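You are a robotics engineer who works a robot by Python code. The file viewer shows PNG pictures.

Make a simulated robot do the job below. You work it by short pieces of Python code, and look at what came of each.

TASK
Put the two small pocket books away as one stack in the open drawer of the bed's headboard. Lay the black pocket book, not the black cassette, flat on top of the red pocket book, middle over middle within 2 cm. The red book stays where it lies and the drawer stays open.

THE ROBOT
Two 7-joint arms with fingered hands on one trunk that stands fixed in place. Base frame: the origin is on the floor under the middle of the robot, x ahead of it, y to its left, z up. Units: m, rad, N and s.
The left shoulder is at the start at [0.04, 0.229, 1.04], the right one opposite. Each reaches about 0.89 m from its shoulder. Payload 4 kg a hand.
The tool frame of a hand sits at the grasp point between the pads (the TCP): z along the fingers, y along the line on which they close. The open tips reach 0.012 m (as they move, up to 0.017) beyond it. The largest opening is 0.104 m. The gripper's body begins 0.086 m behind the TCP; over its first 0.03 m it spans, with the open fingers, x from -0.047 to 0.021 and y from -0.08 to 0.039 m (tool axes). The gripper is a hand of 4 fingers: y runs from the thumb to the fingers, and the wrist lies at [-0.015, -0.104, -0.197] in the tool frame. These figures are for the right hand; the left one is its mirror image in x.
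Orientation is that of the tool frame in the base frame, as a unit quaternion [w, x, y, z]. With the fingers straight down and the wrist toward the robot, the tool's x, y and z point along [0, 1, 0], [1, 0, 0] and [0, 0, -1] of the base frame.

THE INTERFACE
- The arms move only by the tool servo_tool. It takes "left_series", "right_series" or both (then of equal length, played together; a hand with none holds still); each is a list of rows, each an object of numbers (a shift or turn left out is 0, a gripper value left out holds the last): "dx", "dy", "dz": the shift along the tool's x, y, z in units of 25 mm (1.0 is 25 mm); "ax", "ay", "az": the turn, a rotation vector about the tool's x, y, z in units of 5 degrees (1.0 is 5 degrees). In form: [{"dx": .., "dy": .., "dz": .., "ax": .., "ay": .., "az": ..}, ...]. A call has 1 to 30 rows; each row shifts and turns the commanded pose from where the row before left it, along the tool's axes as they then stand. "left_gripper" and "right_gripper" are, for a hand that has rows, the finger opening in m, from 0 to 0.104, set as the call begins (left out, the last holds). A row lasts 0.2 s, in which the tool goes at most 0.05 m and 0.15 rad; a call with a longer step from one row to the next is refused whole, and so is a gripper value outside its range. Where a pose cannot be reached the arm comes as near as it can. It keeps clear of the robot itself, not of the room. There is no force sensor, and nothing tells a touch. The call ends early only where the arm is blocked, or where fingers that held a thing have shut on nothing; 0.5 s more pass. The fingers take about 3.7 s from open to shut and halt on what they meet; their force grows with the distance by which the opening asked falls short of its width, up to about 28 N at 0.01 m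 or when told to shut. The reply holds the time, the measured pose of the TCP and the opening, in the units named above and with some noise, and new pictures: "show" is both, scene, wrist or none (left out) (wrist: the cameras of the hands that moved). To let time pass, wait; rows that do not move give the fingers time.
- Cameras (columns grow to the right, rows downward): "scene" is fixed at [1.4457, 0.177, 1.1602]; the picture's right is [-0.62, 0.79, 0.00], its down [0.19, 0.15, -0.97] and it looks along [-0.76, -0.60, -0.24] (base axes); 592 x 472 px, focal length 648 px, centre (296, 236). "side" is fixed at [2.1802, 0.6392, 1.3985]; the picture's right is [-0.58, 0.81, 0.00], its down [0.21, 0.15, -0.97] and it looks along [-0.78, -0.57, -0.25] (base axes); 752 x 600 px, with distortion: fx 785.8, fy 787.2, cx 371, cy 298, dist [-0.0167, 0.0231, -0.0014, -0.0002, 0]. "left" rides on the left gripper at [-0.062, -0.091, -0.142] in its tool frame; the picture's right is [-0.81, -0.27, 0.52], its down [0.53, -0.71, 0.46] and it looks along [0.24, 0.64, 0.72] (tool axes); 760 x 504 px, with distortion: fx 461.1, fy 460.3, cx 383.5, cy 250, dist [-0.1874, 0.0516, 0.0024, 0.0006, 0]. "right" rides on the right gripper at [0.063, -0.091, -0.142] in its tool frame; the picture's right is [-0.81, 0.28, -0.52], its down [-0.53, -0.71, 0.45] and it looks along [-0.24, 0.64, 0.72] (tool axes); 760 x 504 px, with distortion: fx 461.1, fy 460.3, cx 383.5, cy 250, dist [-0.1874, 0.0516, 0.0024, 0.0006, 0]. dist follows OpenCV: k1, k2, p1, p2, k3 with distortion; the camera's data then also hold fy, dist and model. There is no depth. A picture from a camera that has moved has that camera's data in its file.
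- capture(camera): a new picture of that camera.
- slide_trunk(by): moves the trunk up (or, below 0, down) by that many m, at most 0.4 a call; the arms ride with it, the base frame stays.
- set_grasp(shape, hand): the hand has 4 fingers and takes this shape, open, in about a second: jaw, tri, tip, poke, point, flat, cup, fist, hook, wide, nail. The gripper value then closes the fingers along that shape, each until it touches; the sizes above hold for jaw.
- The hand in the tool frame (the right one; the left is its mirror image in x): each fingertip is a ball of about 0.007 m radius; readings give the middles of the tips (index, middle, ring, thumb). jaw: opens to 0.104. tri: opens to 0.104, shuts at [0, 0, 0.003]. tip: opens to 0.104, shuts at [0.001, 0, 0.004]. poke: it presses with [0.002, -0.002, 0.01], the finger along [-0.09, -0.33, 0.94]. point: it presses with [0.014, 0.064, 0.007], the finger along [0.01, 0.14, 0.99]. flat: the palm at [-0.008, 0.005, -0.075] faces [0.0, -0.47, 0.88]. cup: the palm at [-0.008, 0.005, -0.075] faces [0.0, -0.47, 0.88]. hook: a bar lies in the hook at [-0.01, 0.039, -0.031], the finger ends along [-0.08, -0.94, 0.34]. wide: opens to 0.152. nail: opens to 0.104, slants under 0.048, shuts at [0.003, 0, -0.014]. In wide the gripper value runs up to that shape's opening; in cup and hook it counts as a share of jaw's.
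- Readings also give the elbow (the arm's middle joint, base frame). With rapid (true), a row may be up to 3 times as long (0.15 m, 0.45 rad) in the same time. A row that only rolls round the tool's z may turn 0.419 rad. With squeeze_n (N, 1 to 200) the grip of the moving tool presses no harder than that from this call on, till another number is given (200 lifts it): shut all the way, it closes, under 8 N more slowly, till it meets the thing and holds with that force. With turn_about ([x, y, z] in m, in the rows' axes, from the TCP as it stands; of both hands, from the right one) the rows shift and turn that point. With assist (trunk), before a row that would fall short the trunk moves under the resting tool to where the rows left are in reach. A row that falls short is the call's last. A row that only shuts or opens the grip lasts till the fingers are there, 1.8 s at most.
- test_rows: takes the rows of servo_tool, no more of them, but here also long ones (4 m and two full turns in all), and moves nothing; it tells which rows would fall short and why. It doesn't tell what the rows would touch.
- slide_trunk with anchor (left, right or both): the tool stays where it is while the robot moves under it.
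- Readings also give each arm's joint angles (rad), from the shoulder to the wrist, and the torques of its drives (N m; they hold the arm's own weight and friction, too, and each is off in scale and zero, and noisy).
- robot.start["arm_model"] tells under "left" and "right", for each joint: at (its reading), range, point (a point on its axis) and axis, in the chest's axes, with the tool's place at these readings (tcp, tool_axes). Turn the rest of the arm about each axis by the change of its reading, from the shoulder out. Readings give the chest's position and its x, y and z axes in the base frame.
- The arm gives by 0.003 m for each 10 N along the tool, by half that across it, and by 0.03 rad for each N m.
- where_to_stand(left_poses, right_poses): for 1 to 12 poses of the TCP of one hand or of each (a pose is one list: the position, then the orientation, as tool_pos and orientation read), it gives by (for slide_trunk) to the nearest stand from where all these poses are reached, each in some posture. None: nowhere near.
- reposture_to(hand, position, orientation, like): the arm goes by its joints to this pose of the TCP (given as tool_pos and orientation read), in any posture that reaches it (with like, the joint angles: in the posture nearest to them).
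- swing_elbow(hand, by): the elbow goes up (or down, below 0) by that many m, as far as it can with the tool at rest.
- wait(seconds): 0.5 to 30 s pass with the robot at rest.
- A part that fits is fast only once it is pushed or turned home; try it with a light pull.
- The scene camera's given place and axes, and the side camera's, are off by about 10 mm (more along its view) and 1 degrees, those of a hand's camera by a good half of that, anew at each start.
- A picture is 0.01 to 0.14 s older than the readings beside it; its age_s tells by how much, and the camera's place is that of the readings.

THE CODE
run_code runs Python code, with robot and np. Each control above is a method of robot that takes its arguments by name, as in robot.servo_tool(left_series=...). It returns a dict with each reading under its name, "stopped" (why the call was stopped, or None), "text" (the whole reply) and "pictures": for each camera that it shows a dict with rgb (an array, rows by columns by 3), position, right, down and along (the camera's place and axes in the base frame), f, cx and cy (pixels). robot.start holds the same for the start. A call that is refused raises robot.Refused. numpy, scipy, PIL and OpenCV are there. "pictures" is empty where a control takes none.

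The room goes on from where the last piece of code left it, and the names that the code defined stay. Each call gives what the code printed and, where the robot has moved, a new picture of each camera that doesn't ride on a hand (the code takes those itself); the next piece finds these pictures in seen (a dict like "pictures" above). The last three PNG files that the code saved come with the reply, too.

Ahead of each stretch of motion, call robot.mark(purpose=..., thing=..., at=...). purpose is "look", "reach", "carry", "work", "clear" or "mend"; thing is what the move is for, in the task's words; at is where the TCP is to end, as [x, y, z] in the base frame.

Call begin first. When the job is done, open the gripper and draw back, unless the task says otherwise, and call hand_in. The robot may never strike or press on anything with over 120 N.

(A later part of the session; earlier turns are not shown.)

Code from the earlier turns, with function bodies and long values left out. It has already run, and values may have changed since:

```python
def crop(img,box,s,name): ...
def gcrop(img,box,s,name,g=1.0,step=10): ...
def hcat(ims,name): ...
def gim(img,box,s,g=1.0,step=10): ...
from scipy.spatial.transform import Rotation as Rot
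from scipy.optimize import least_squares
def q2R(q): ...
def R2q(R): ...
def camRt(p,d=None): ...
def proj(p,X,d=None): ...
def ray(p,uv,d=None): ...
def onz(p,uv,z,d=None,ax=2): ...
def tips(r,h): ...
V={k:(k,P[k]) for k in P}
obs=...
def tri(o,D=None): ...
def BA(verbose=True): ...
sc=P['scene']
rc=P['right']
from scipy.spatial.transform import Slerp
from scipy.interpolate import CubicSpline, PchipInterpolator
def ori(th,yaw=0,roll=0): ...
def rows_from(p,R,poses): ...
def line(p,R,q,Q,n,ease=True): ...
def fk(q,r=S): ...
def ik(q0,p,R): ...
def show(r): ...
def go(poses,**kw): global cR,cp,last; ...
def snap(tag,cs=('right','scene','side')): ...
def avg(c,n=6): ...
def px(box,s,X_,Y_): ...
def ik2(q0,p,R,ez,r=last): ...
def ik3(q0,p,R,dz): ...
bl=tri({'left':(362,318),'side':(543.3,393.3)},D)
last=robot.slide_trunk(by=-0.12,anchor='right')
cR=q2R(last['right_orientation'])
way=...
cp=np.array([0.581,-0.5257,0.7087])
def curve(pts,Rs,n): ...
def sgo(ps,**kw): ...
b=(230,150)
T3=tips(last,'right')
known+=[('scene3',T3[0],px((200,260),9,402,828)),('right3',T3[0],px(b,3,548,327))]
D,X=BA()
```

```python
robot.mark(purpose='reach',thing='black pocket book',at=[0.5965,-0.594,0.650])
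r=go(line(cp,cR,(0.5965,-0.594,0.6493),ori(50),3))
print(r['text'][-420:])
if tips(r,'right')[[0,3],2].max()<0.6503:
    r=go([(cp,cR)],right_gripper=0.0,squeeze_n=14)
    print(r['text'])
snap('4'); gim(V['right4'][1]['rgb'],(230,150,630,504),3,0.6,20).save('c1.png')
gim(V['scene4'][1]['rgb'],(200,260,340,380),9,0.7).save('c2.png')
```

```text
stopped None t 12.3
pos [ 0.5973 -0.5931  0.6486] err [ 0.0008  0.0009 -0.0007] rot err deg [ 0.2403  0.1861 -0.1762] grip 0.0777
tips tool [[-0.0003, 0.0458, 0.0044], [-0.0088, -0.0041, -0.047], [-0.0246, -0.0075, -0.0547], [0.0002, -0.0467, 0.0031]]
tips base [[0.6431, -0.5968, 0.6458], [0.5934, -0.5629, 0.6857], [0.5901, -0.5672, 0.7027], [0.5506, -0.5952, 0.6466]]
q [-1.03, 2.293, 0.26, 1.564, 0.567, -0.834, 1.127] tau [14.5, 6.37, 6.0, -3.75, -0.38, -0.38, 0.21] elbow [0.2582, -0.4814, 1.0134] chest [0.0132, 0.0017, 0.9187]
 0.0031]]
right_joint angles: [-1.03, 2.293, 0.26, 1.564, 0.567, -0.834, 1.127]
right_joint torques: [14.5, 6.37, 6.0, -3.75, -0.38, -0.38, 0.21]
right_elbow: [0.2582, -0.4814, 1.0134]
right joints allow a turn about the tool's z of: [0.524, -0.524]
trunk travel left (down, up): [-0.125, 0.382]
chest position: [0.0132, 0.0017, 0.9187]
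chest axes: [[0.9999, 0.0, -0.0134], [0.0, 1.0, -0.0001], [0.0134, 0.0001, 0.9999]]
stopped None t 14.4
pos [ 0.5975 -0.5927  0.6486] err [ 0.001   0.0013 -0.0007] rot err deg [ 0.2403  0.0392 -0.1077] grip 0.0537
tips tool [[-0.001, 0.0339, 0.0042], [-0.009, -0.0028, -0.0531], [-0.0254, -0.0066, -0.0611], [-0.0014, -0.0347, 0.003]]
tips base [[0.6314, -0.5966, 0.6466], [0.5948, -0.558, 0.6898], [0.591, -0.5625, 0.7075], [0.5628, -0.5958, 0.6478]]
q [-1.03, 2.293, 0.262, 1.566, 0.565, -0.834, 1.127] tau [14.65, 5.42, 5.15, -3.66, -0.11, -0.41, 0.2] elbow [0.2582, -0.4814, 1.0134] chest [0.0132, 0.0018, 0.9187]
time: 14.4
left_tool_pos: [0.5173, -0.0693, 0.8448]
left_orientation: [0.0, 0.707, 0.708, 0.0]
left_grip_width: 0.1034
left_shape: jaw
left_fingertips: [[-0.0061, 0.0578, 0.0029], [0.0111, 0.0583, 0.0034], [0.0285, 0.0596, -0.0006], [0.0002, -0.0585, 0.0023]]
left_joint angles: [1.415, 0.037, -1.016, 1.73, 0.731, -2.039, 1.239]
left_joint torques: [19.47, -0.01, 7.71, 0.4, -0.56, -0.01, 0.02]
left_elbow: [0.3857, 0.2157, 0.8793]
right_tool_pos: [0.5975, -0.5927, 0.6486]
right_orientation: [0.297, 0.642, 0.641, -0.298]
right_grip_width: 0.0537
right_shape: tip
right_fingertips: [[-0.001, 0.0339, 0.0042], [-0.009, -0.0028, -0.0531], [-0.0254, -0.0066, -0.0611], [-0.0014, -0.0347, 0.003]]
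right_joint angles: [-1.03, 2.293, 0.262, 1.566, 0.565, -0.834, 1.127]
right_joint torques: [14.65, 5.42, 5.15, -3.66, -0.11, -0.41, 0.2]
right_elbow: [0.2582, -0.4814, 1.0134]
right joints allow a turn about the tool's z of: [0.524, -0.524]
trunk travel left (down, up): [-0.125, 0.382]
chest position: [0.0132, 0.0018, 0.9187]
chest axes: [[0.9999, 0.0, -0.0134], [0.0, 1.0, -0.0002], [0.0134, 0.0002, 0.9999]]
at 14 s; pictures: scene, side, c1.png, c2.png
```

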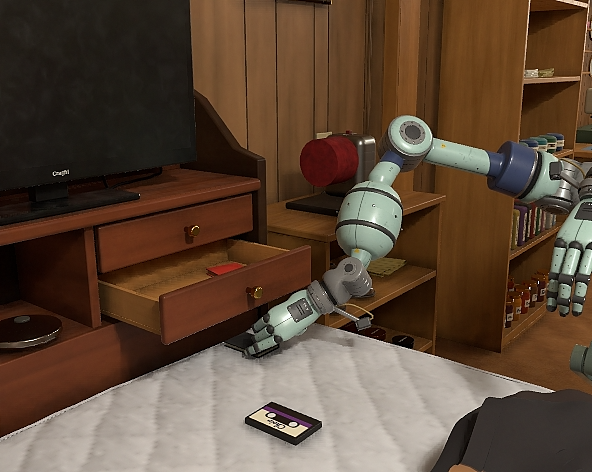

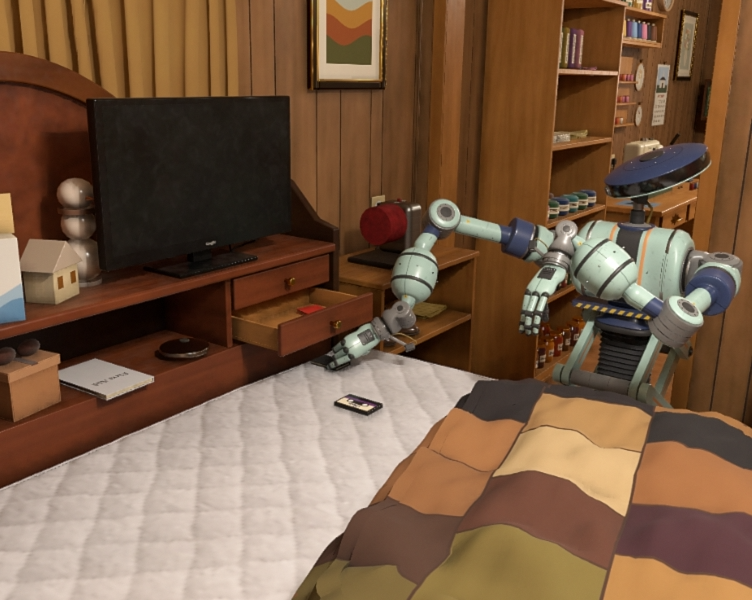

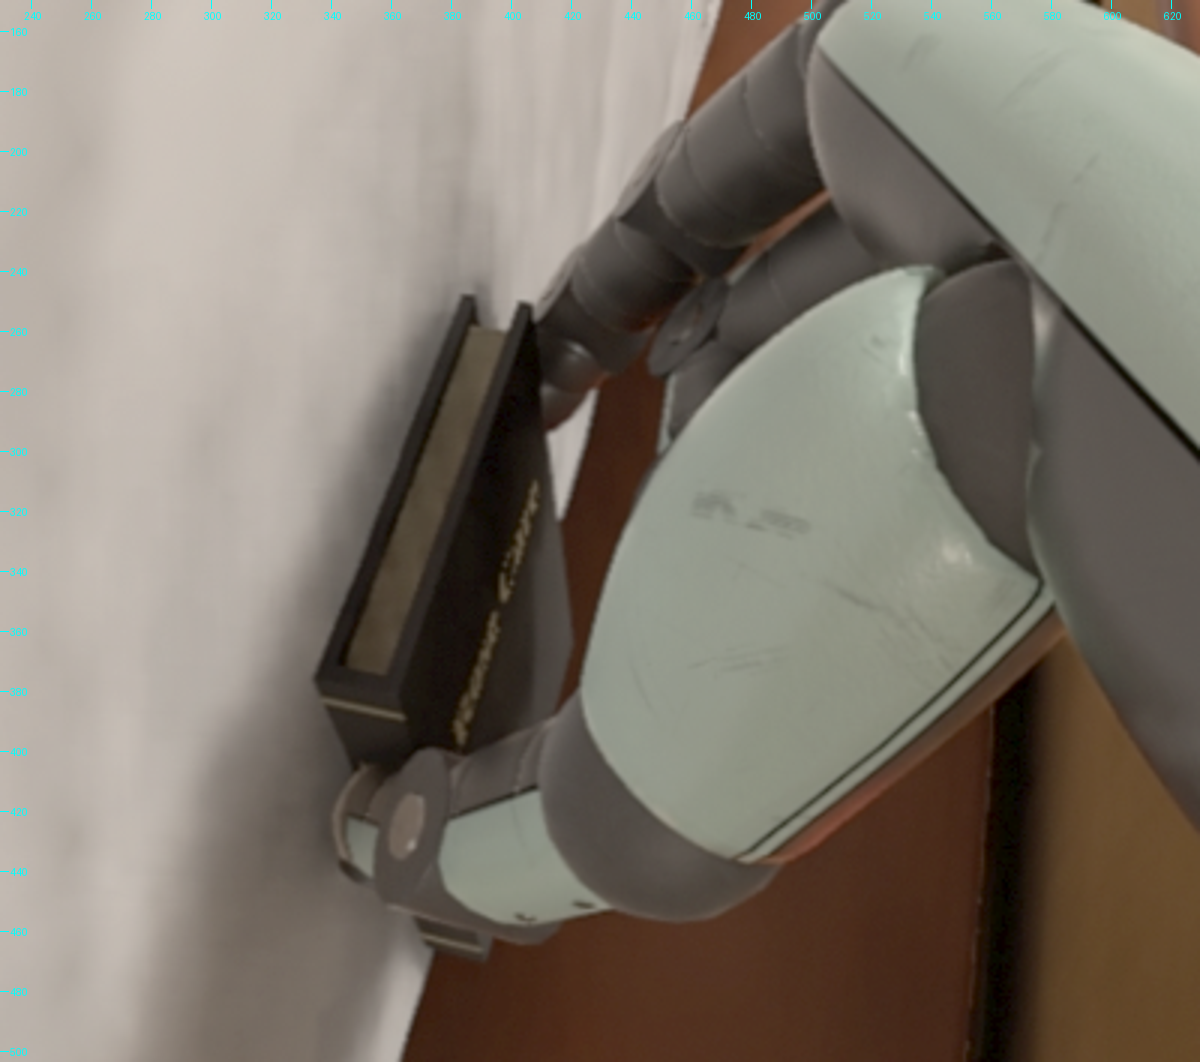

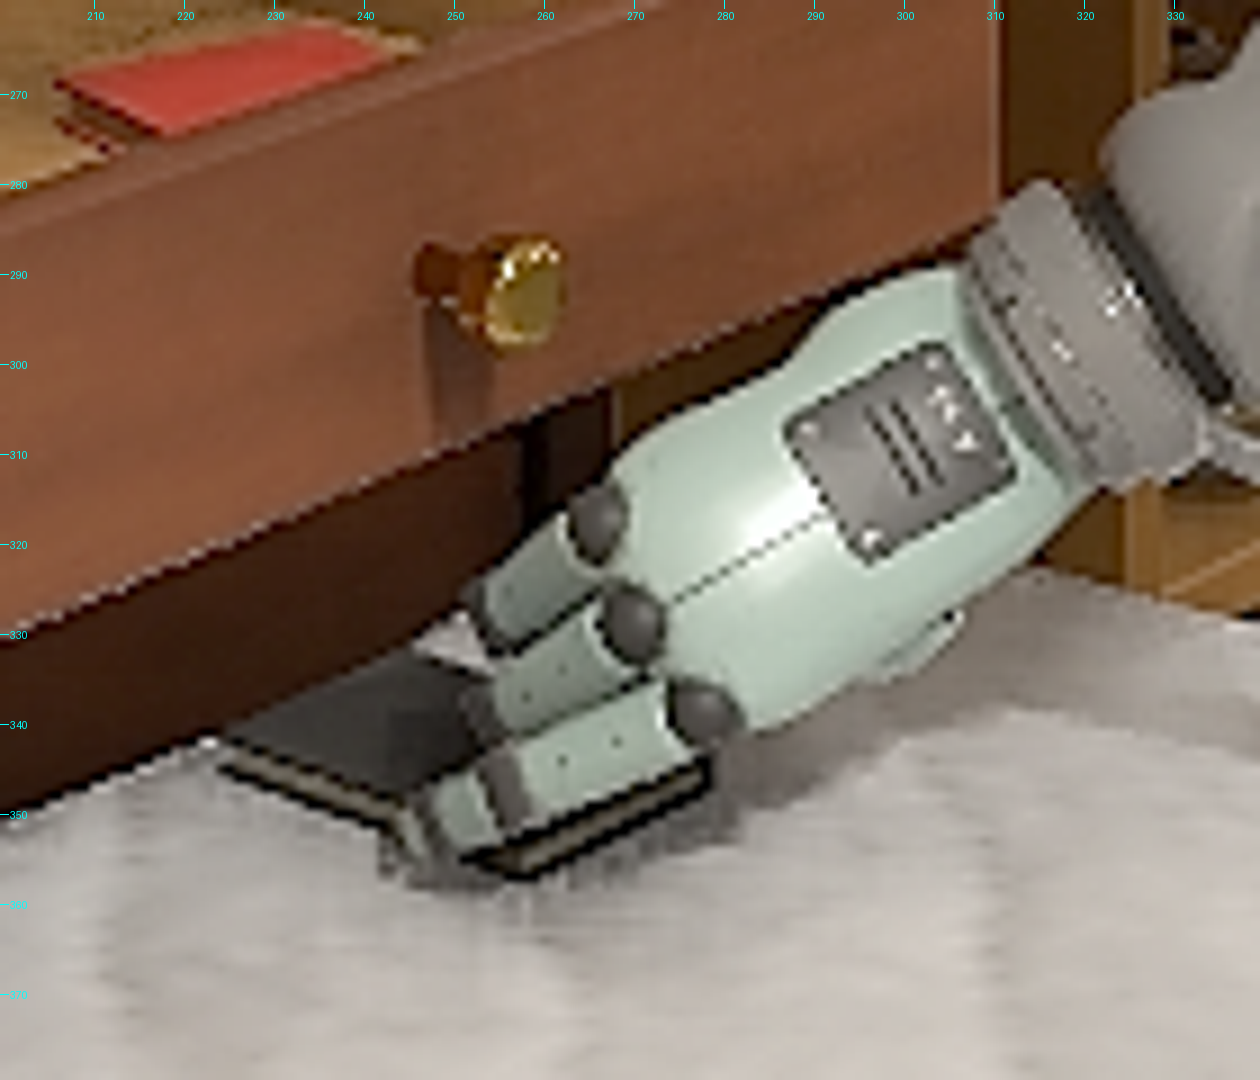

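```python
G=dict(p=np.array(last['right_tool_pos']),R=q2R(last['right_orientation']))
robot.mark(purpose='carry',thing='black pocket book',at=[0.588,-0.487,0.68])
r=sgo(curve([(0.5965,-0.565,0.659),(0.588,-0.487,0.68)],[ori(50),ori(50)],9))
snap('5'); gim(V['right5'][1]['rgb'],(230,150,630,504),3,0.6,20).save('c1.png')
gim(V['scene5'][1]['rgb'],(230,260,370,380),8,0.7).save('c2.png')
```

```text
every row is in reach
right fingertips at the last pose, as now bent (base frame): [[0.622, -0.491, 0.678], [0.585, -0.452, 0.721], [0.582, -0.456, 0.739], [0.553, -0.49, 0.679]]
stopped None t 16.7
pos [ 0.5897 -0.4887  0.6807] err [ 0.0017 -0.0017  0.0007] rot err deg [ 0.2403  0.3329 -0.2446] grip 0.0537
tips tool [[0.0003, 0.0339, 0.0043], [-0.009, -0.0021, -0.0582], [-0.0249, -0.0046, -0.0656], [-0.0014, -0.0347, 0.003]]
tips base [[0.6236, -0.4919, 0.6775], [0.588, -0.4501, 0.7252], [0.5856, -0.4547, 0.7421], [0.555, -0.4917, 0.68]]
q [-0.984, 2.372, 0.389, 1.794, 0.667, -1.105, 1.133] tau [15.58, 5.09, 7.1, -4.06, -0.81, -0.56, 0.25] elbow [0.2681, -0.4583, 1.04] chest [0.0116, -0.0, 0.92]
at 17 s; pictures: scene, side, c1.png, c2.png
```

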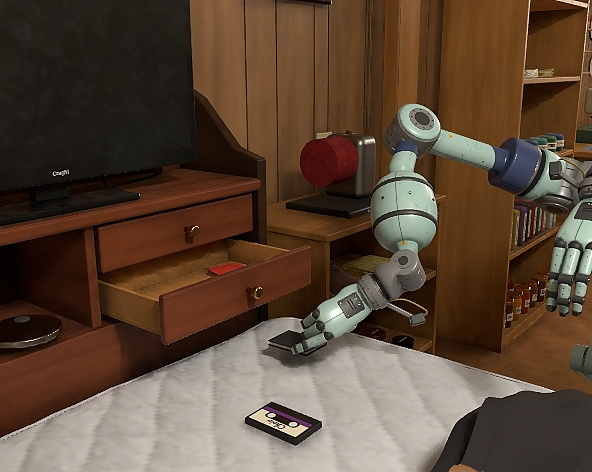

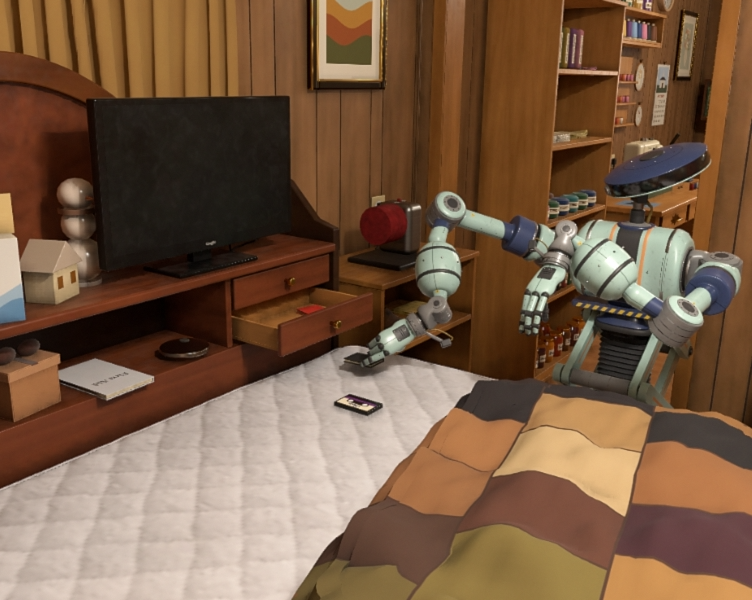

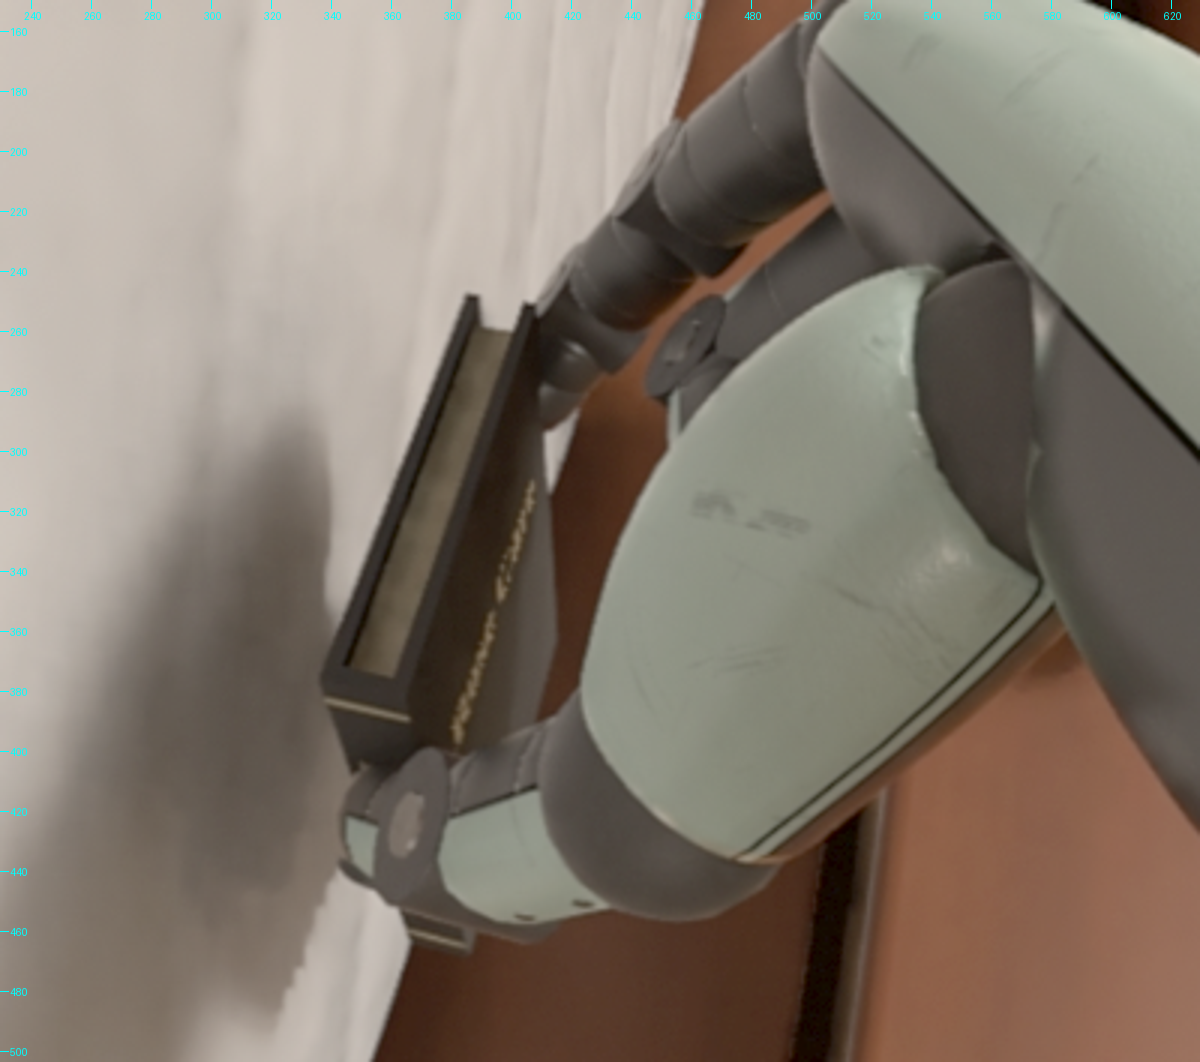

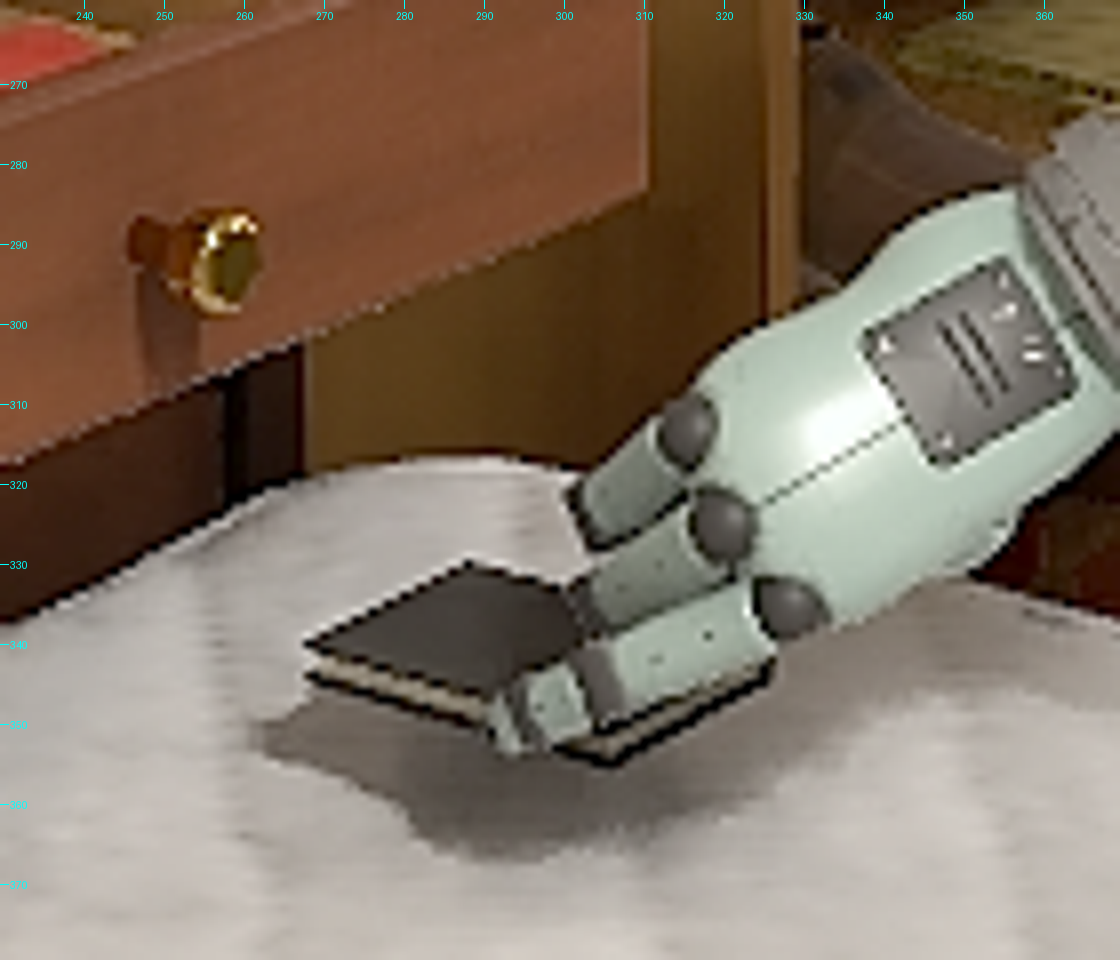

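```python
import time
W_,L_,H_=0.0594,0.0876,0.0093
def corner(n):
    return np.array([(1 if n[0]=='p' else -1)*W_/2,(1 if n[1]=='p' else -1)*L_/2,(-1 if n.endswith('b') else 1)*H_/2])
def fitbook(o,c0,yaw0=0):
    def f(x):
        R=Rot.from_euler('xyz',x[3:],degrees=True).as_matrix()
        return np.concatenate([(proj(V[v][1],x[:3]+R@corner(n),D[V[v][0]])-uv)*(1 if V[v][0]=='right' else 1.5) for v,n,uv in o])
    s=least_squares(f,np.r_[c0,0,0,yaw0],x_scale=[.001]*3+[1]*3); print('book',s.x,'res',s.fun.round(1)); return s.x
b=(230,150);b2=(230,260)
x5=fitbook([('right5','pp',px(b,3,536,305)),('right5','ppb',px(b,3,467,294)),('right5','mpb',px(b,3,320,683)),('right5','mp',px(b,3,406,700)),('right5','pm',px(b,3,557,635)),('right5','mm',px(b,3,470,955)),
 ('scene5','pm',px(b2,8,304,641)),('scene5','pmb',px(b2,8,304,680)),('scene5','mm',px(b2,8,470,560)),('scene5','ppb',px(b2,8,610,769)),('scene5','mpb',px(b2,8,775,682))],[.589,-.51,.677])
R5=q2R(last['right_orientation']);p5=np.array(last['right_tool_pos'])
bc=R5.T@(x5[:3]-p5); bR=R5.T@Rot.from_euler('xyz',x5[3:],degrees=True).as_matrix(); print('centre in tool',bc)
time.sleep(1.5); a=avg('right',4); print('change',np.abs(a['rgb'].astype(float)-V['right5'][1]['rgb'])[240:470,330:430].max(), robot.capture(camera='scene')['text'])
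u=X['red_pm']-X['red_mm']; u[2]=0; wr=np.linalg.norm(u); u/=wr; v=np.array([-u[1],u[0],0]); print('red w',wr,'yaw',np.degrees(np.arctan2(u[1],u[0])))
dr=D['right'];ds=D['scene']
e1=onz(rc,px((380,280),4,592,484),0.7668,dr); e2=onz(rc,px((380,280),4,728,383),0.7668,dr); e3=onz(sc,px((190,230),8,232,362),0.7668,ds)
print(e1,np.degrees(np.arctan2(*(e1-X['red_mm'])[:2])),e2,np.degrees(np.arctan2(*(e2-X['red_pm'])[:2])),e3)
rcn=(X['red_pm']+X['red_mm'])/2+v*wr*L_/W_/2; print('red centre',rcn)
print('front top inner',onz(sc,px((190,230),8,925,120),0.8205,ds),onz(sc,px((190,230),8,965,130),0.8205,ds),onz(sc,px((190,230),8,300,340),0.8205,ds))
```

```text
book [ 0.588  -0.5122  0.6749  2.4668  0.4737 -0.4993] res [-0.3 -0.8  0.2 -0.3  0.6 -0.  -0.8  0.4  0.   0.2 -0.1  0.3  0.3  0.2  0.7 -0.1 -0.1  0.1 -0.5 -0.5 -1.5 -1. ]
centre in tool [-0.0108 -0.0015  0.0217]
change 3.0 taken
red w 0.0689263178203454 yaw -13.460084658786288
[ 0.5276 -0.6776  0.7668] 15.194957087156476 [ 0.5846 -0.7302  0.7668] 14.766806265624554 [ 0.5919 -0.7044  0.7668]
red centre [ 0.5567 -0.6961  0.7668]
front top inner [ 0.4636 -0.5877  0.8205] [ 0.4649 -0.5742  0.8205] [ 0.6888 -0.5853  0.8205]
at 17 s; pictures: none, as the robot has not moved
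```

```python
boxes={'front':([.462,-.589,.739],[.839,-.573,.821]),'knob':([.636,-.575,.767],[.663,-.546,.793]),'side':([.472,-.76,.745],[.482,-.588,.807]),
'head':([.40,-1.0,.824],[1.5,-.733,.935]),'top':([.40,-1.0,.91],[1.5,-.722,.935]),'knob2':([.636,-.735,.85],[.663,-.705,.878]),'post':([.40,-1,.3],[.45,-.725,.985]),'floor':([.47,-.76,.745],[.83,-.588,.756])}
def grid(a,b,n): return np.stack(np.meshgrid(*[np.linspace(a[i],b[i],n[i]) for i in range(3)]),-1).reshape(-1,3)
handpts=np.r_[grid([-.047,-.055,-.129],[.023,.045,-.05],[5,9,17]),grid([-.040,0,-.05],[.018,.055,-.015],[5,5,8]),grid([-.01,-.055,-.05],[.012,.05,-.005],[3,9,8]),grid([-.007,-.05,-.005],[.007,.05,.008],[3,9,3]),grid([.045,-.12,-.175],[.085,-.075,-.125],[3,3,3]),grid([-.05,-.14,-.23],[.02,-.02,-.12],[4,5,5])]
def clear(ps,book=True):
    bp=bc+grid([-W_/2,-L_/2,-H_/2],[W_/2,L_/2,H_/2],[5,12,2])@bR.T; out={}
    for i,(p,R) in enumerate(ps):
        for nm,pts in [('hand',handpts)]+([('book',bp)] if book else []):
            w=p+pts@R.T
            for k,(a,b) in boxes.items():
                d=np.linalg.norm(np.maximum(np.maximum(np.array(a)-w,w-np.array(b)),0),axis=1).min()
                if d<out.get((nm,k),(0.04,))[0]: out[(nm,k)]=(round(float(d),4),i)
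    print(out)
ps=curve([(0.582,-0.483,0.80),(0.578,-0.505,0.868),(0.574,-0.575,0.885),(0.571,-0.64,0.872)],[ori(48,-3),ori(46,-6),ori(43,-11),ori(40,-14.5)],20)
clear(ps)
print(robot.test_rows(right_series=rows_from(cp,cR,ps))['text'])
def camat(p,R):
    c=dict(V['right5'][1]); M=R@R5.T
    c['position']=p+M@(c['position']-p5)
    for k in('right','down','along'): c[k]=M@c[k]
    return c
v=np.array([np.sin(np.radians(14.5)),np.cos(np.radians(14.5)),0]);u=np.array([v[1],-v[0],0])
rcs=np.array([X['red_mm'],X['red_pm'],X['red_pm']+v*.1016,X['red_mm']+v*.1016])
c=camat(*ps[-1]); print(c['position'],proj(c,rcs,dr),proj(c,np.array([[.5,-.588,.82],[.6,-.588,.82]]),dr))
clear([(np.array([.5645,-.674,.776]),ori(37,-14.5))],False)
```

```text
{('book', 'front'): (0.0163, 9), ('book', 'knob'): (0.0274, 5), ('book', 'floor'): (0.0365, 5), ('book', 'head'): (0.022, 19)}
every row is in reach
right fingertips at the last pose, as now bent (base frame): [[0.603, -0.651, 0.869], [0.577, -0.61, 0.922], [0.573, -0.617, 0.938], [0.536, -0.634, 0.87]]
[ 0.5181 -0.4825  0.9412] [[269.8973 467.4937]
 [308.9907 372.0317]
 [236.0663 275.5138]
 [171.5352 386.6446]] [[135.949  482.057 ]
 [235.6923 207.0634]]
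{('hand', 'front'): (0.0085, 0), ('hand', 'side'): (0.028, 0), ('hand', 'head'): (0.026, 0), ('hand', 'knob2'): (0.0262, 0), ('hand', 'floor'): (0.0094, 0)}
at 17 s; pictures: scene, side
```

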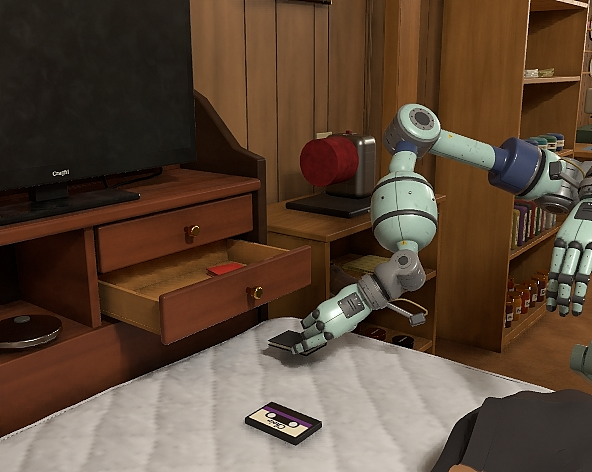

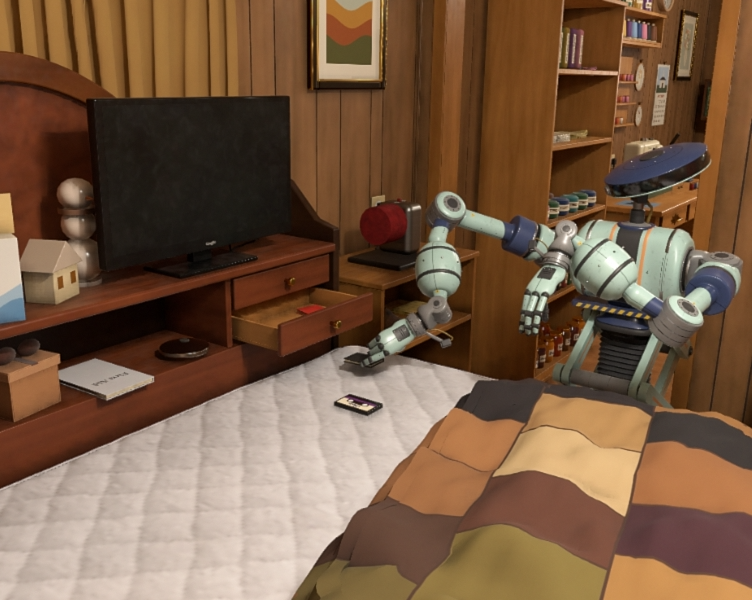

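```python
ps=curve([(0.582,-0.480,0.805),(0.578,-0.502,0.875),(0.574,-0.572,0.893),(0.571,-0.64,0.872)],[ori(48,-3),ori(46,-6),ori(43,-11),ori(40,-14.5)],22)
clear(ps)
robot.mark(purpose='carry',thing='black pocket book',at=[0.5645,-0.674,0.776])
r=sgo(ps)
snap('6'); gim(V['right6'][1]['rgb'],(120,190,520,504),3,0.6,20).save('c1.png')
gim(V['scene6'][1]['rgb'],(185,160,325,300),8,0.7).save('c2.png')
```

```text
{('book', 'front'): (0.0211, 9), ('book', 'floor'): (0.0392, 5), ('book', 'knob'): (0.027, 6), ('book', 'head'): (0.022, 21)}
every row is in reach
right fingertips at the last pose, as now bent (base frame): [[0.603, -0.651, 0.869], [0.577, -0.611, 0.922], [0.573, -0.617, 0.939], [0.537, -0.634, 0.87]]
stopped None t 21.4
pos [ 0.5721 -0.6401  0.8729] err [ 0.0011 -0.0001  0.0009] rot err deg [0.0123 0.0501 0.3916] grip 0.0537
tips tool [[0.0003, 0.0339, 0.0043], [-0.009, -0.0021, -0.0582], [-0.0249, -0.0046, -0.0656], [-0.0014, -0.0347, 0.003]]
tips base [[0.6044, -0.6508, 0.8694], [0.5775, -0.61, 0.9233], [0.5733, -0.6166, 0.9392], [0.5377, -0.6346, 0.8715]]
q [-0.578, 2.138, 0.435, 1.438, 1.166, -1.084, 0.424] tau [12.98, 11.01, 8.45, -4.47, -0.88, 0.19, 0.2] elbow [0.1716, -0.5151, 1.069] chest [0.0122, -0.0005, 0.9189]
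at 21 s; pictures: scene, side, c1.png, c2.png
```

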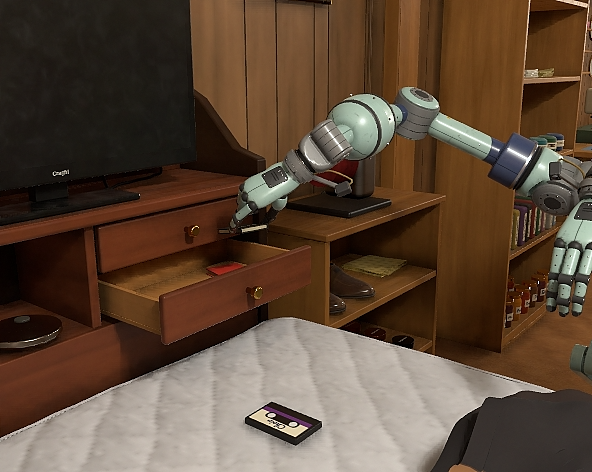

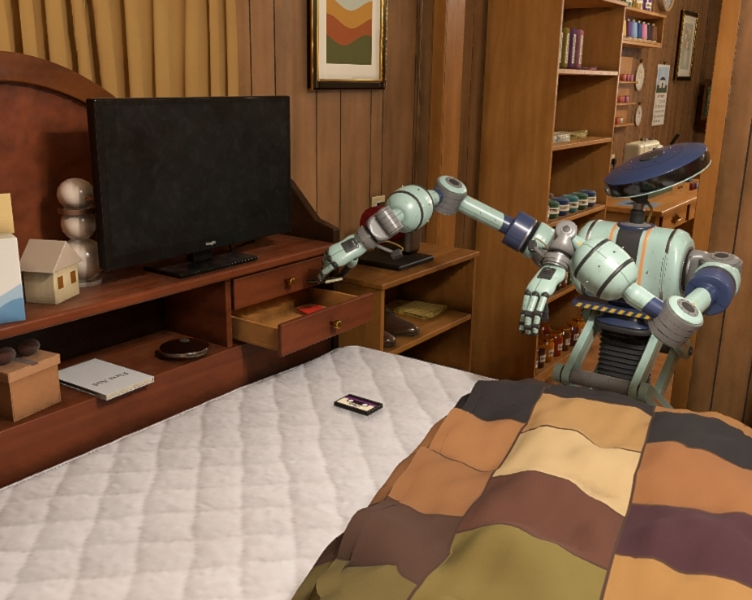

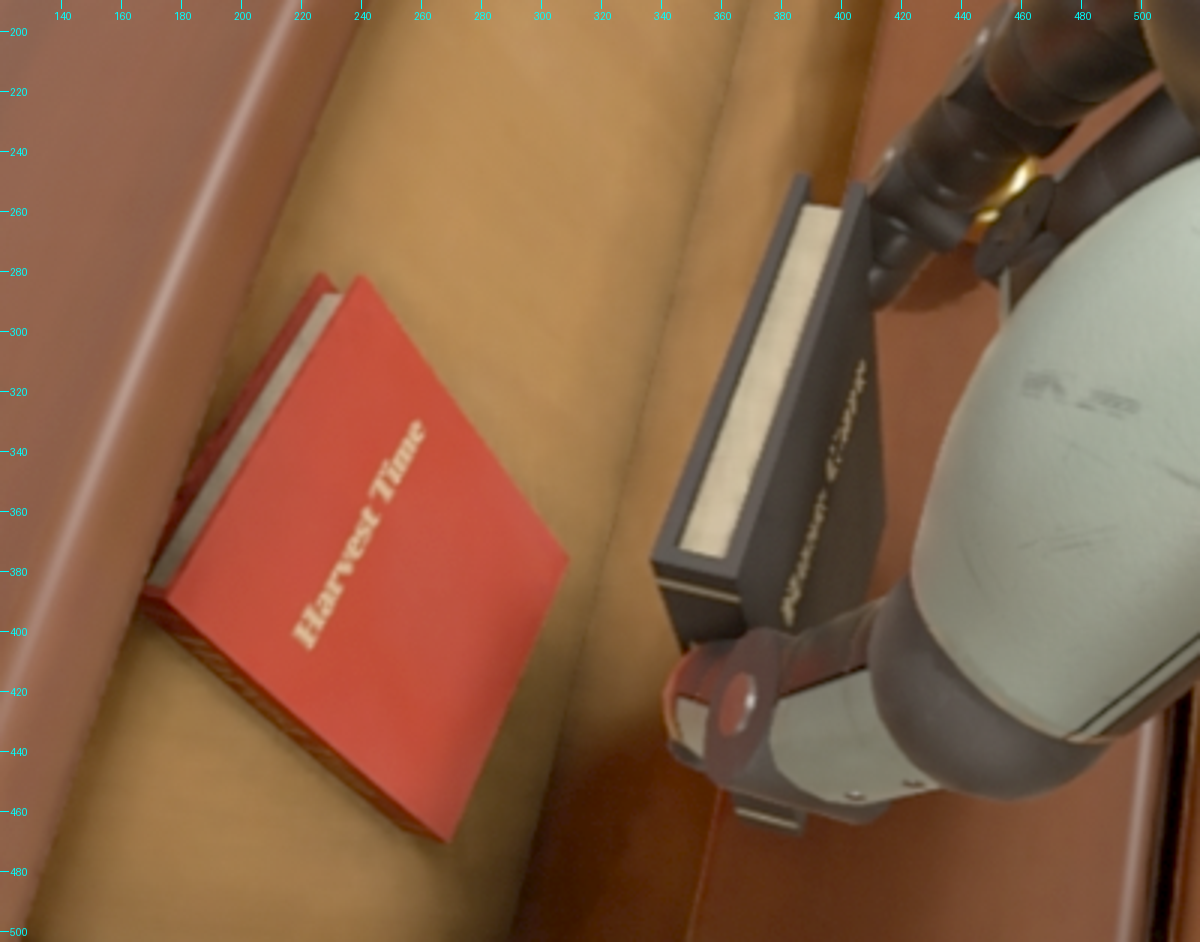

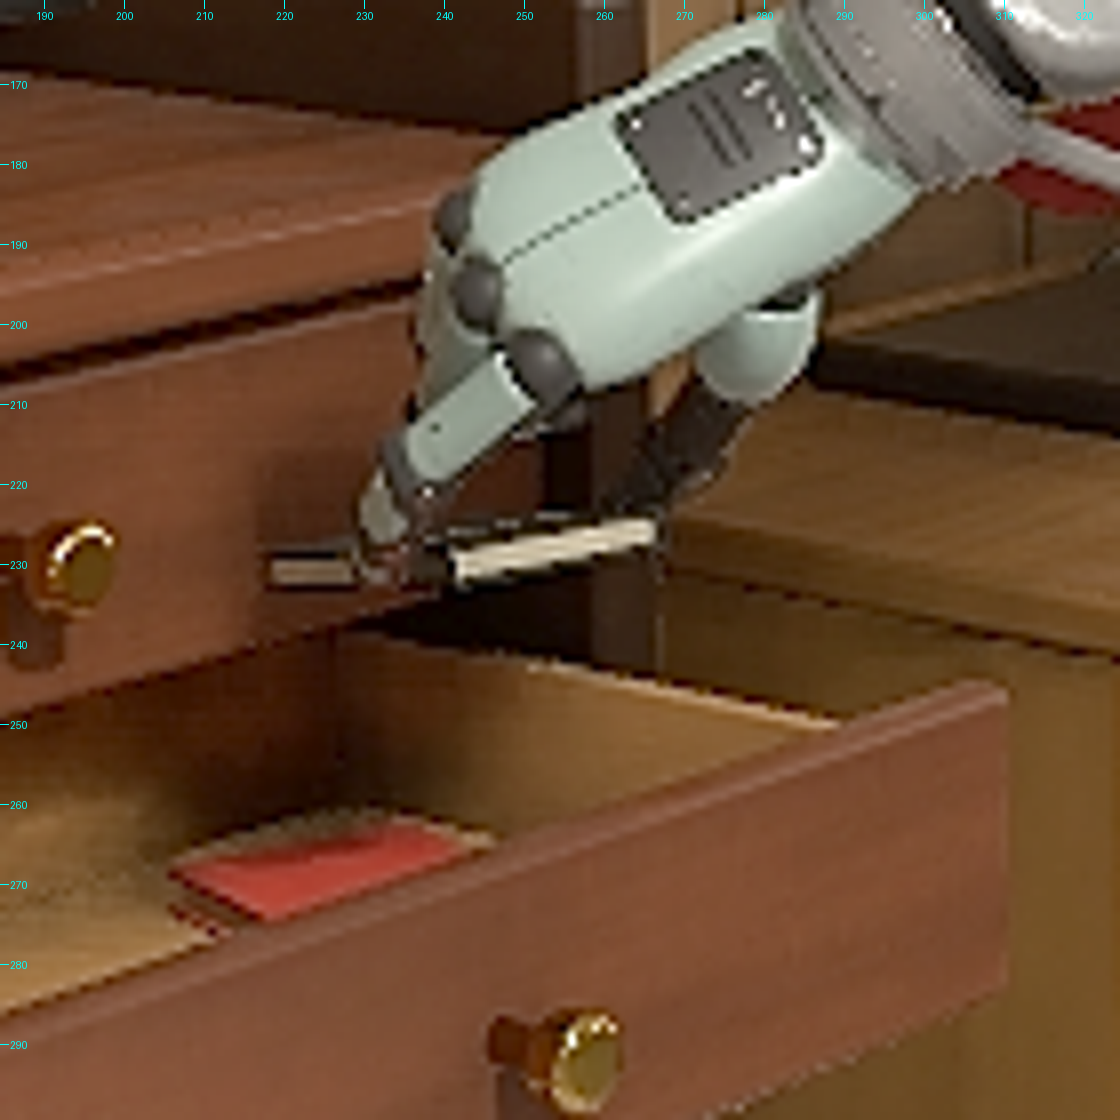

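```python
b=(120,190)
obs['red_pm']['right6']=px(b,3,571,560); obs['red_mm']['right6']=px(b,3,447,843)
D,X=BA(False); dr=D['right'];ds=D['scene']; c6=V['right6'][1]
print(X['red_pm'],X['red_mm'],[(proj(c6,X[n],dr)-obs[n]['right6']).round(1) for n in('red_pm','red_mm')])
zr=(X['red_pm'][2]+X['red_mm'][2])/2
RC={n:onz(c6,px(b,3,*uv),zr,dr) for n,uv in dict(pm=(571,560),mm=(447,843),pp=(361,273),mp=(167,597)).items()}
print(RC); rcn=np.mean(list(RC.values()),0)
v=(RC['pp']+RC['mp']-RC['pm']-RC['mm'])/2; u=(RC['pp']+RC['pm']-RC['mp']-RC['mm'])/2
print('centre',rcn,'L',np.linalg.norm(v),'W',np.linalg.norm(u),'yaw',-np.degrees(np.arctan2(v[0],v[1])),np.degrees(np.arctan2(u[1],u[0])))
print('front inner edge',onz(c6,px(b,3,365,0),0.8205,dr),onz(c6,px(b,3,140,595),0.8205,dr),onz(c6,px(b,3,20,930),0.8205,dr))
print('upper face lower edge',onz(c6,px(b,3,880,10),0.826,dr),onz(c6,px(b,3,695,930),0.826,dr))
```

```text
[ 0.5779 -0.7547  0.7679] [ 0.5112 -0.7382  0.7667] [array([-1. , -0.3]), array([-0.2,  0.1])]
{'pm': array([ 0.5783, -0.7571,  0.7673]), 'mm': array([ 0.5112, -0.7375,  0.7673]), 'pp': array([ 0.6045, -0.66  ,  0.7673]), 'mp': array([ 0.5379, -0.6423,  0.7673])}
centre [ 0.558  -0.6992  0.7673] L 0.09974556407117609 W 0.06938592743639542 yaw -15.377334787872625 -15.56537719587272
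front inner edge [ 0.6091 -0.5875  0.8205] [ 0.531  -0.5884  0.8205] [ 0.4955 -0.5876  0.8205]
upper face lower edge [ 0.7167 -0.7358  0.826 ] [ 0.5067 -0.7376  0.826 ]
at 21 s; pictures: none, as the robot has not moved
```

```python
yaw=-15.0; TH=38
pin=np.array([-0.0005,-0.0004,0.0036]); rel=bR.T@(bc-pin); print('rel',rel)
Rf=ori(TH,yaw); Rb=Rf@bR; eul=Rot.from_matrix(Rb).as_euler('xyz',degrees=True); print('book attitude',eul)
Rz=Rot.from_euler('z',eul[2],degrees=True).as_matrix()
cf=np.array([0.5575,-0.698,0.7673+H_/2]); edge=np.array([0,-L_/2,-H_/2]); E=cf+Rz@edge
def tcp_at(a): return E+Rz@Rot.from_euler('x',a,degrees=True).as_matrix()@(-rel-edge)-Rf@pin
p_touch=tcp_at(eul[0]); p_flat=tcp_at(0); print(p_touch,p_flat)
ps=curve([(0.567,-0.655,0.828),p_touch+[0,0,0.001]],[ori(39,yaw),Rf],9); clear(ps); clear([(p_flat,Rf)],False)
robot.mark(purpose='carry',thing='black pocket book',at=p_flat.tolist())
r=sgo(ps)
snap('7'); gim(V['right7'][1]['rgb'],(230,130,690,504),3,0.6,20).save('c1.png')
gim(V['scene7'][1]['rgb'],(185,180,325,310),8,0.7).save('c2.png')
```

```text
rel [-0.001  -0.0206 -0.003 ]
book attitude [ 14.2286   0.1893 -15.2214]
[ 0.5639 -0.6797  0.793 ] [ 0.565  -0.676   0.7774]
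{('book', 'head'): (0.0113, 3), ('hand', 'knob2'): (0.0212, 8), ('hand', 'front'): (0.0208, 6), ('book', 'front'): (0.0349, 3), ('book', 'side'): (0.0347, 8), ('hand', 'side'): (0.0276, 8), ('hand', 'head'): (0.0175, 8), ('book', 'floor'): (0.0122, 8), ('hand', 'floor'): (0.0274, 8)}
{('hand', 'front'): (0.0094, 0), ('hand', 'side'): (0.0286, 0), ('hand', 'head'): (0.0235, 0), ('hand', 'knob2'): (0.0245, 0), ('hand', 'floor'): (0.0108, 0)}
every row is in reach
right fingertips at the last pose, as now bent (base frame): [[0.596, -0.691, 0.791], [0.57, -0.652, 0.845], [0.566, -0.659, 0.861], [0.53, -0.674, 0.792]]
stopped None t 23.7
pos [ 0.5667 -0.6808  0.7936] err [ 0.0028 -0.0011 -0.0004] rot err deg [0.2263 0.0035 0.1233] grip 0.0537
tips tool [[0.0003, 0.0339, 0.0043], [-0.009, -0.0021, -0.0582], [-0.0249, -0.0046, -0.0656], [-0.0014, -0.0347, 0.003]]
tips base [[0.5988, -0.6918, 0.79], [0.5721, -0.6527, 0.8451], [0.5676, -0.6598, 0.8607], [0.5324, -0.6747, 0.7921]]
q [-0.691, 2.054, 0.4, 1.395, 1.093, -0.935, 0.487] tau [13.66, 11.48, 8.55, -3.67, -0.85, 0.02, 0.27] elbow [0.1697, -0.529, 1.0346] chest [0.0122, -0.0005, 0.9189]
at 24 s; pictures: scene, side, c1.png, c2.png
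```

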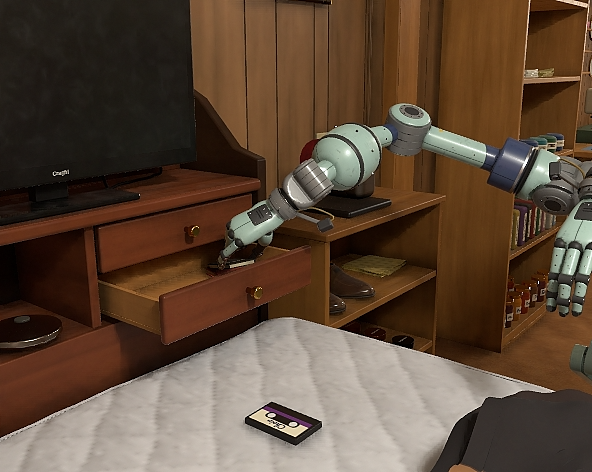

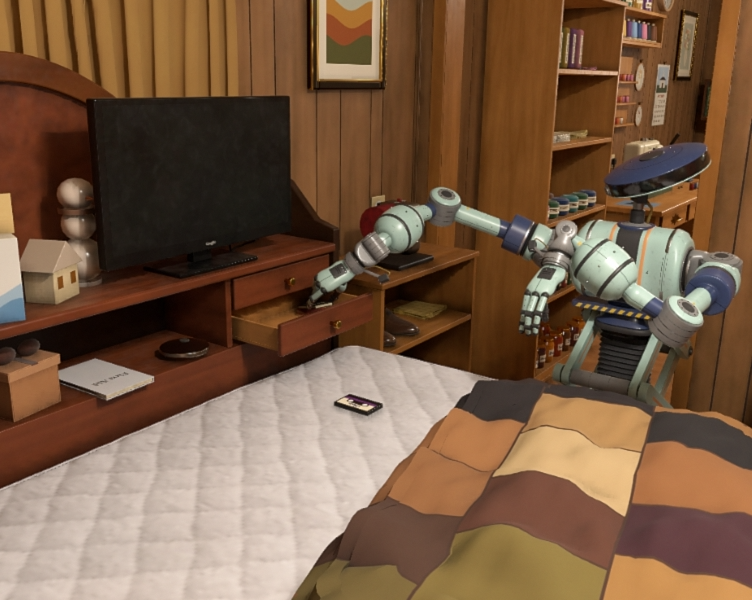

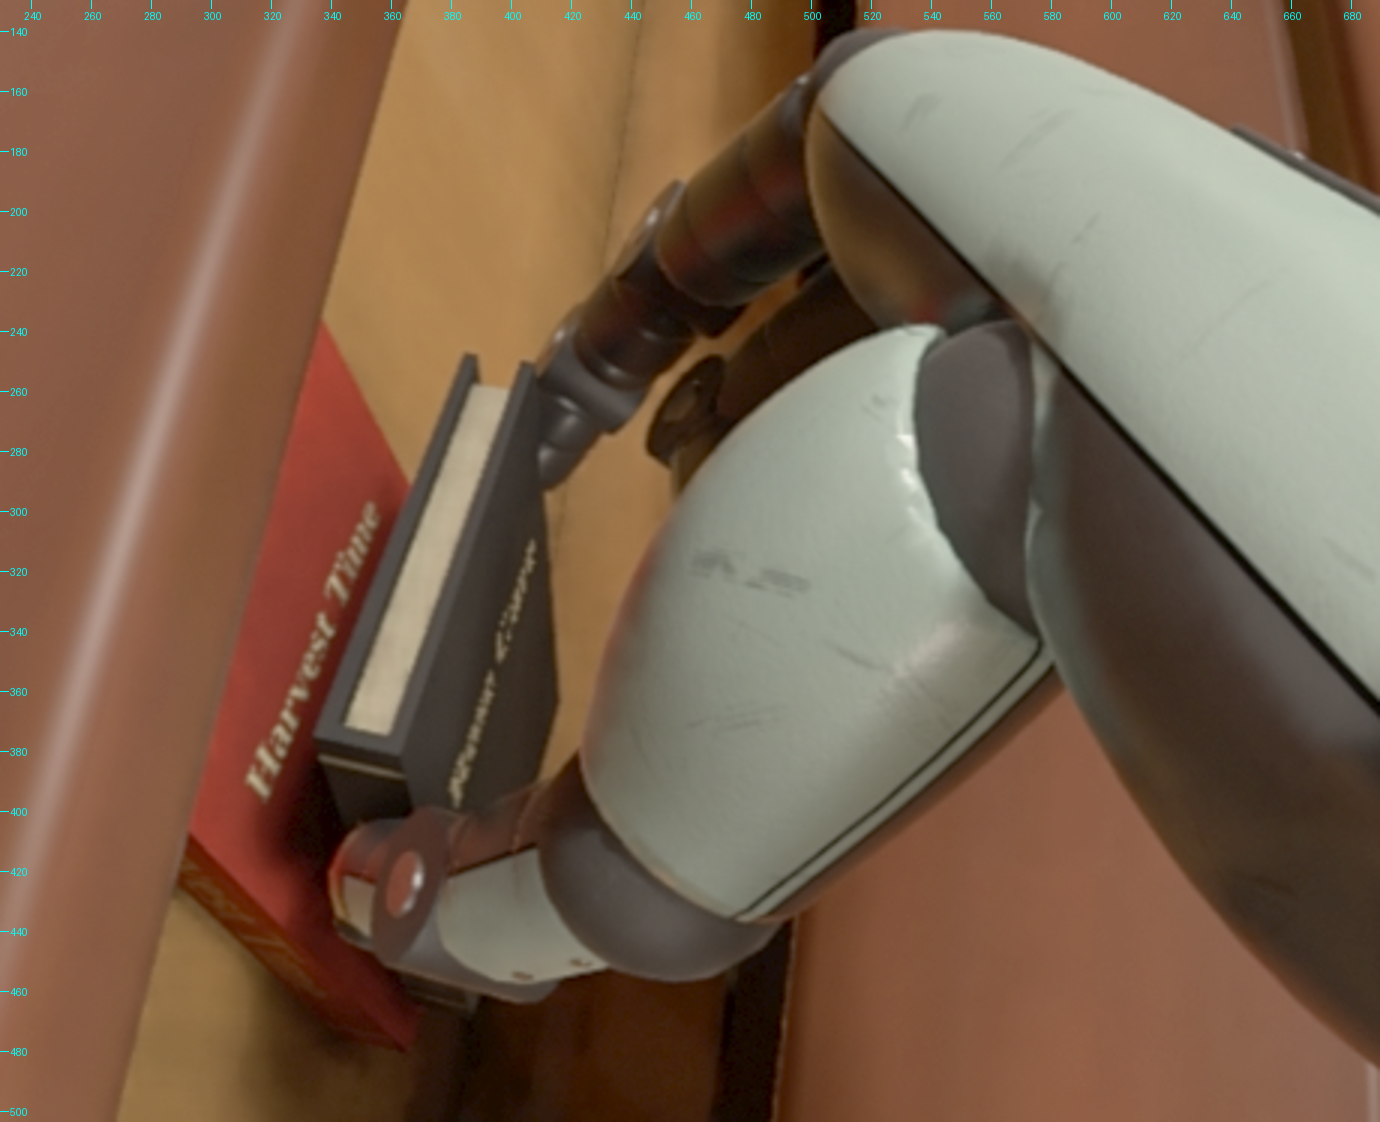

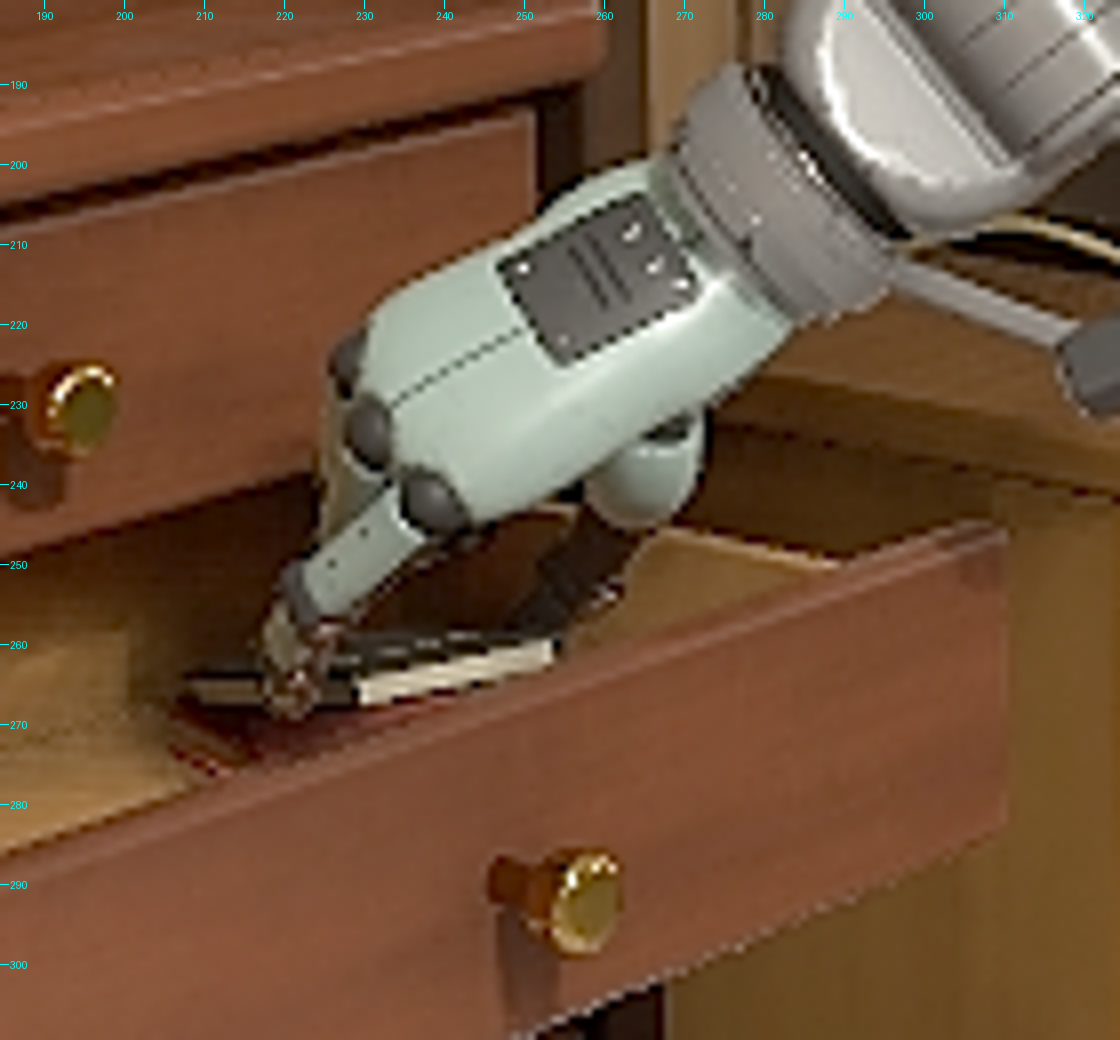

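```python
off=np.array([-0.0008,0.0004,0])
ps=[(tcp_at(a)+off,Rf) for a in np.linspace(eul[0],0.3,7)[1:]]
r=go(ps,squeeze_n=8)
snap('8'); gim(V['right8'][1]['rgb'],(230,130,690,504),3,0.6,20).save('c1.png')
gim(V['scene8'][1]['rgb'],(185,180,325,310),8,0.55).save('c2.png')
```

```text
stopped None t 25.1
pos [ 0.5652 -0.6763  0.7781] err [ 0.0011 -0.0007  0.0003] rot err deg [ 0.0248 -0.1511  0.0966] grip 0.0544
tips tool [[0.0003, 0.0339, 0.0043], [-0.009, -0.0021, -0.0582], [-0.0249, -0.0046, -0.0656], [-0.0006, -0.0364, 0.0032]]
tips base [[0.5973, -0.6873, 0.7746], [0.5704, -0.648, 0.8295], [0.5659, -0.6551, 0.8451], [0.5294, -0.6693, 0.7759]]
q [-0.717, 2.053, 0.394, 1.417, 1.056, -0.925, 0.541] tau [12.75, 10.15, 7.72, -3.2, -0.43, 0.03, 0.24] elbow [0.1746, -0.5307, 1.0275] chest [0.0121, -0.0003, 0.9189]
at 25 s; pictures: scene, side, c1.png, c2.png
```

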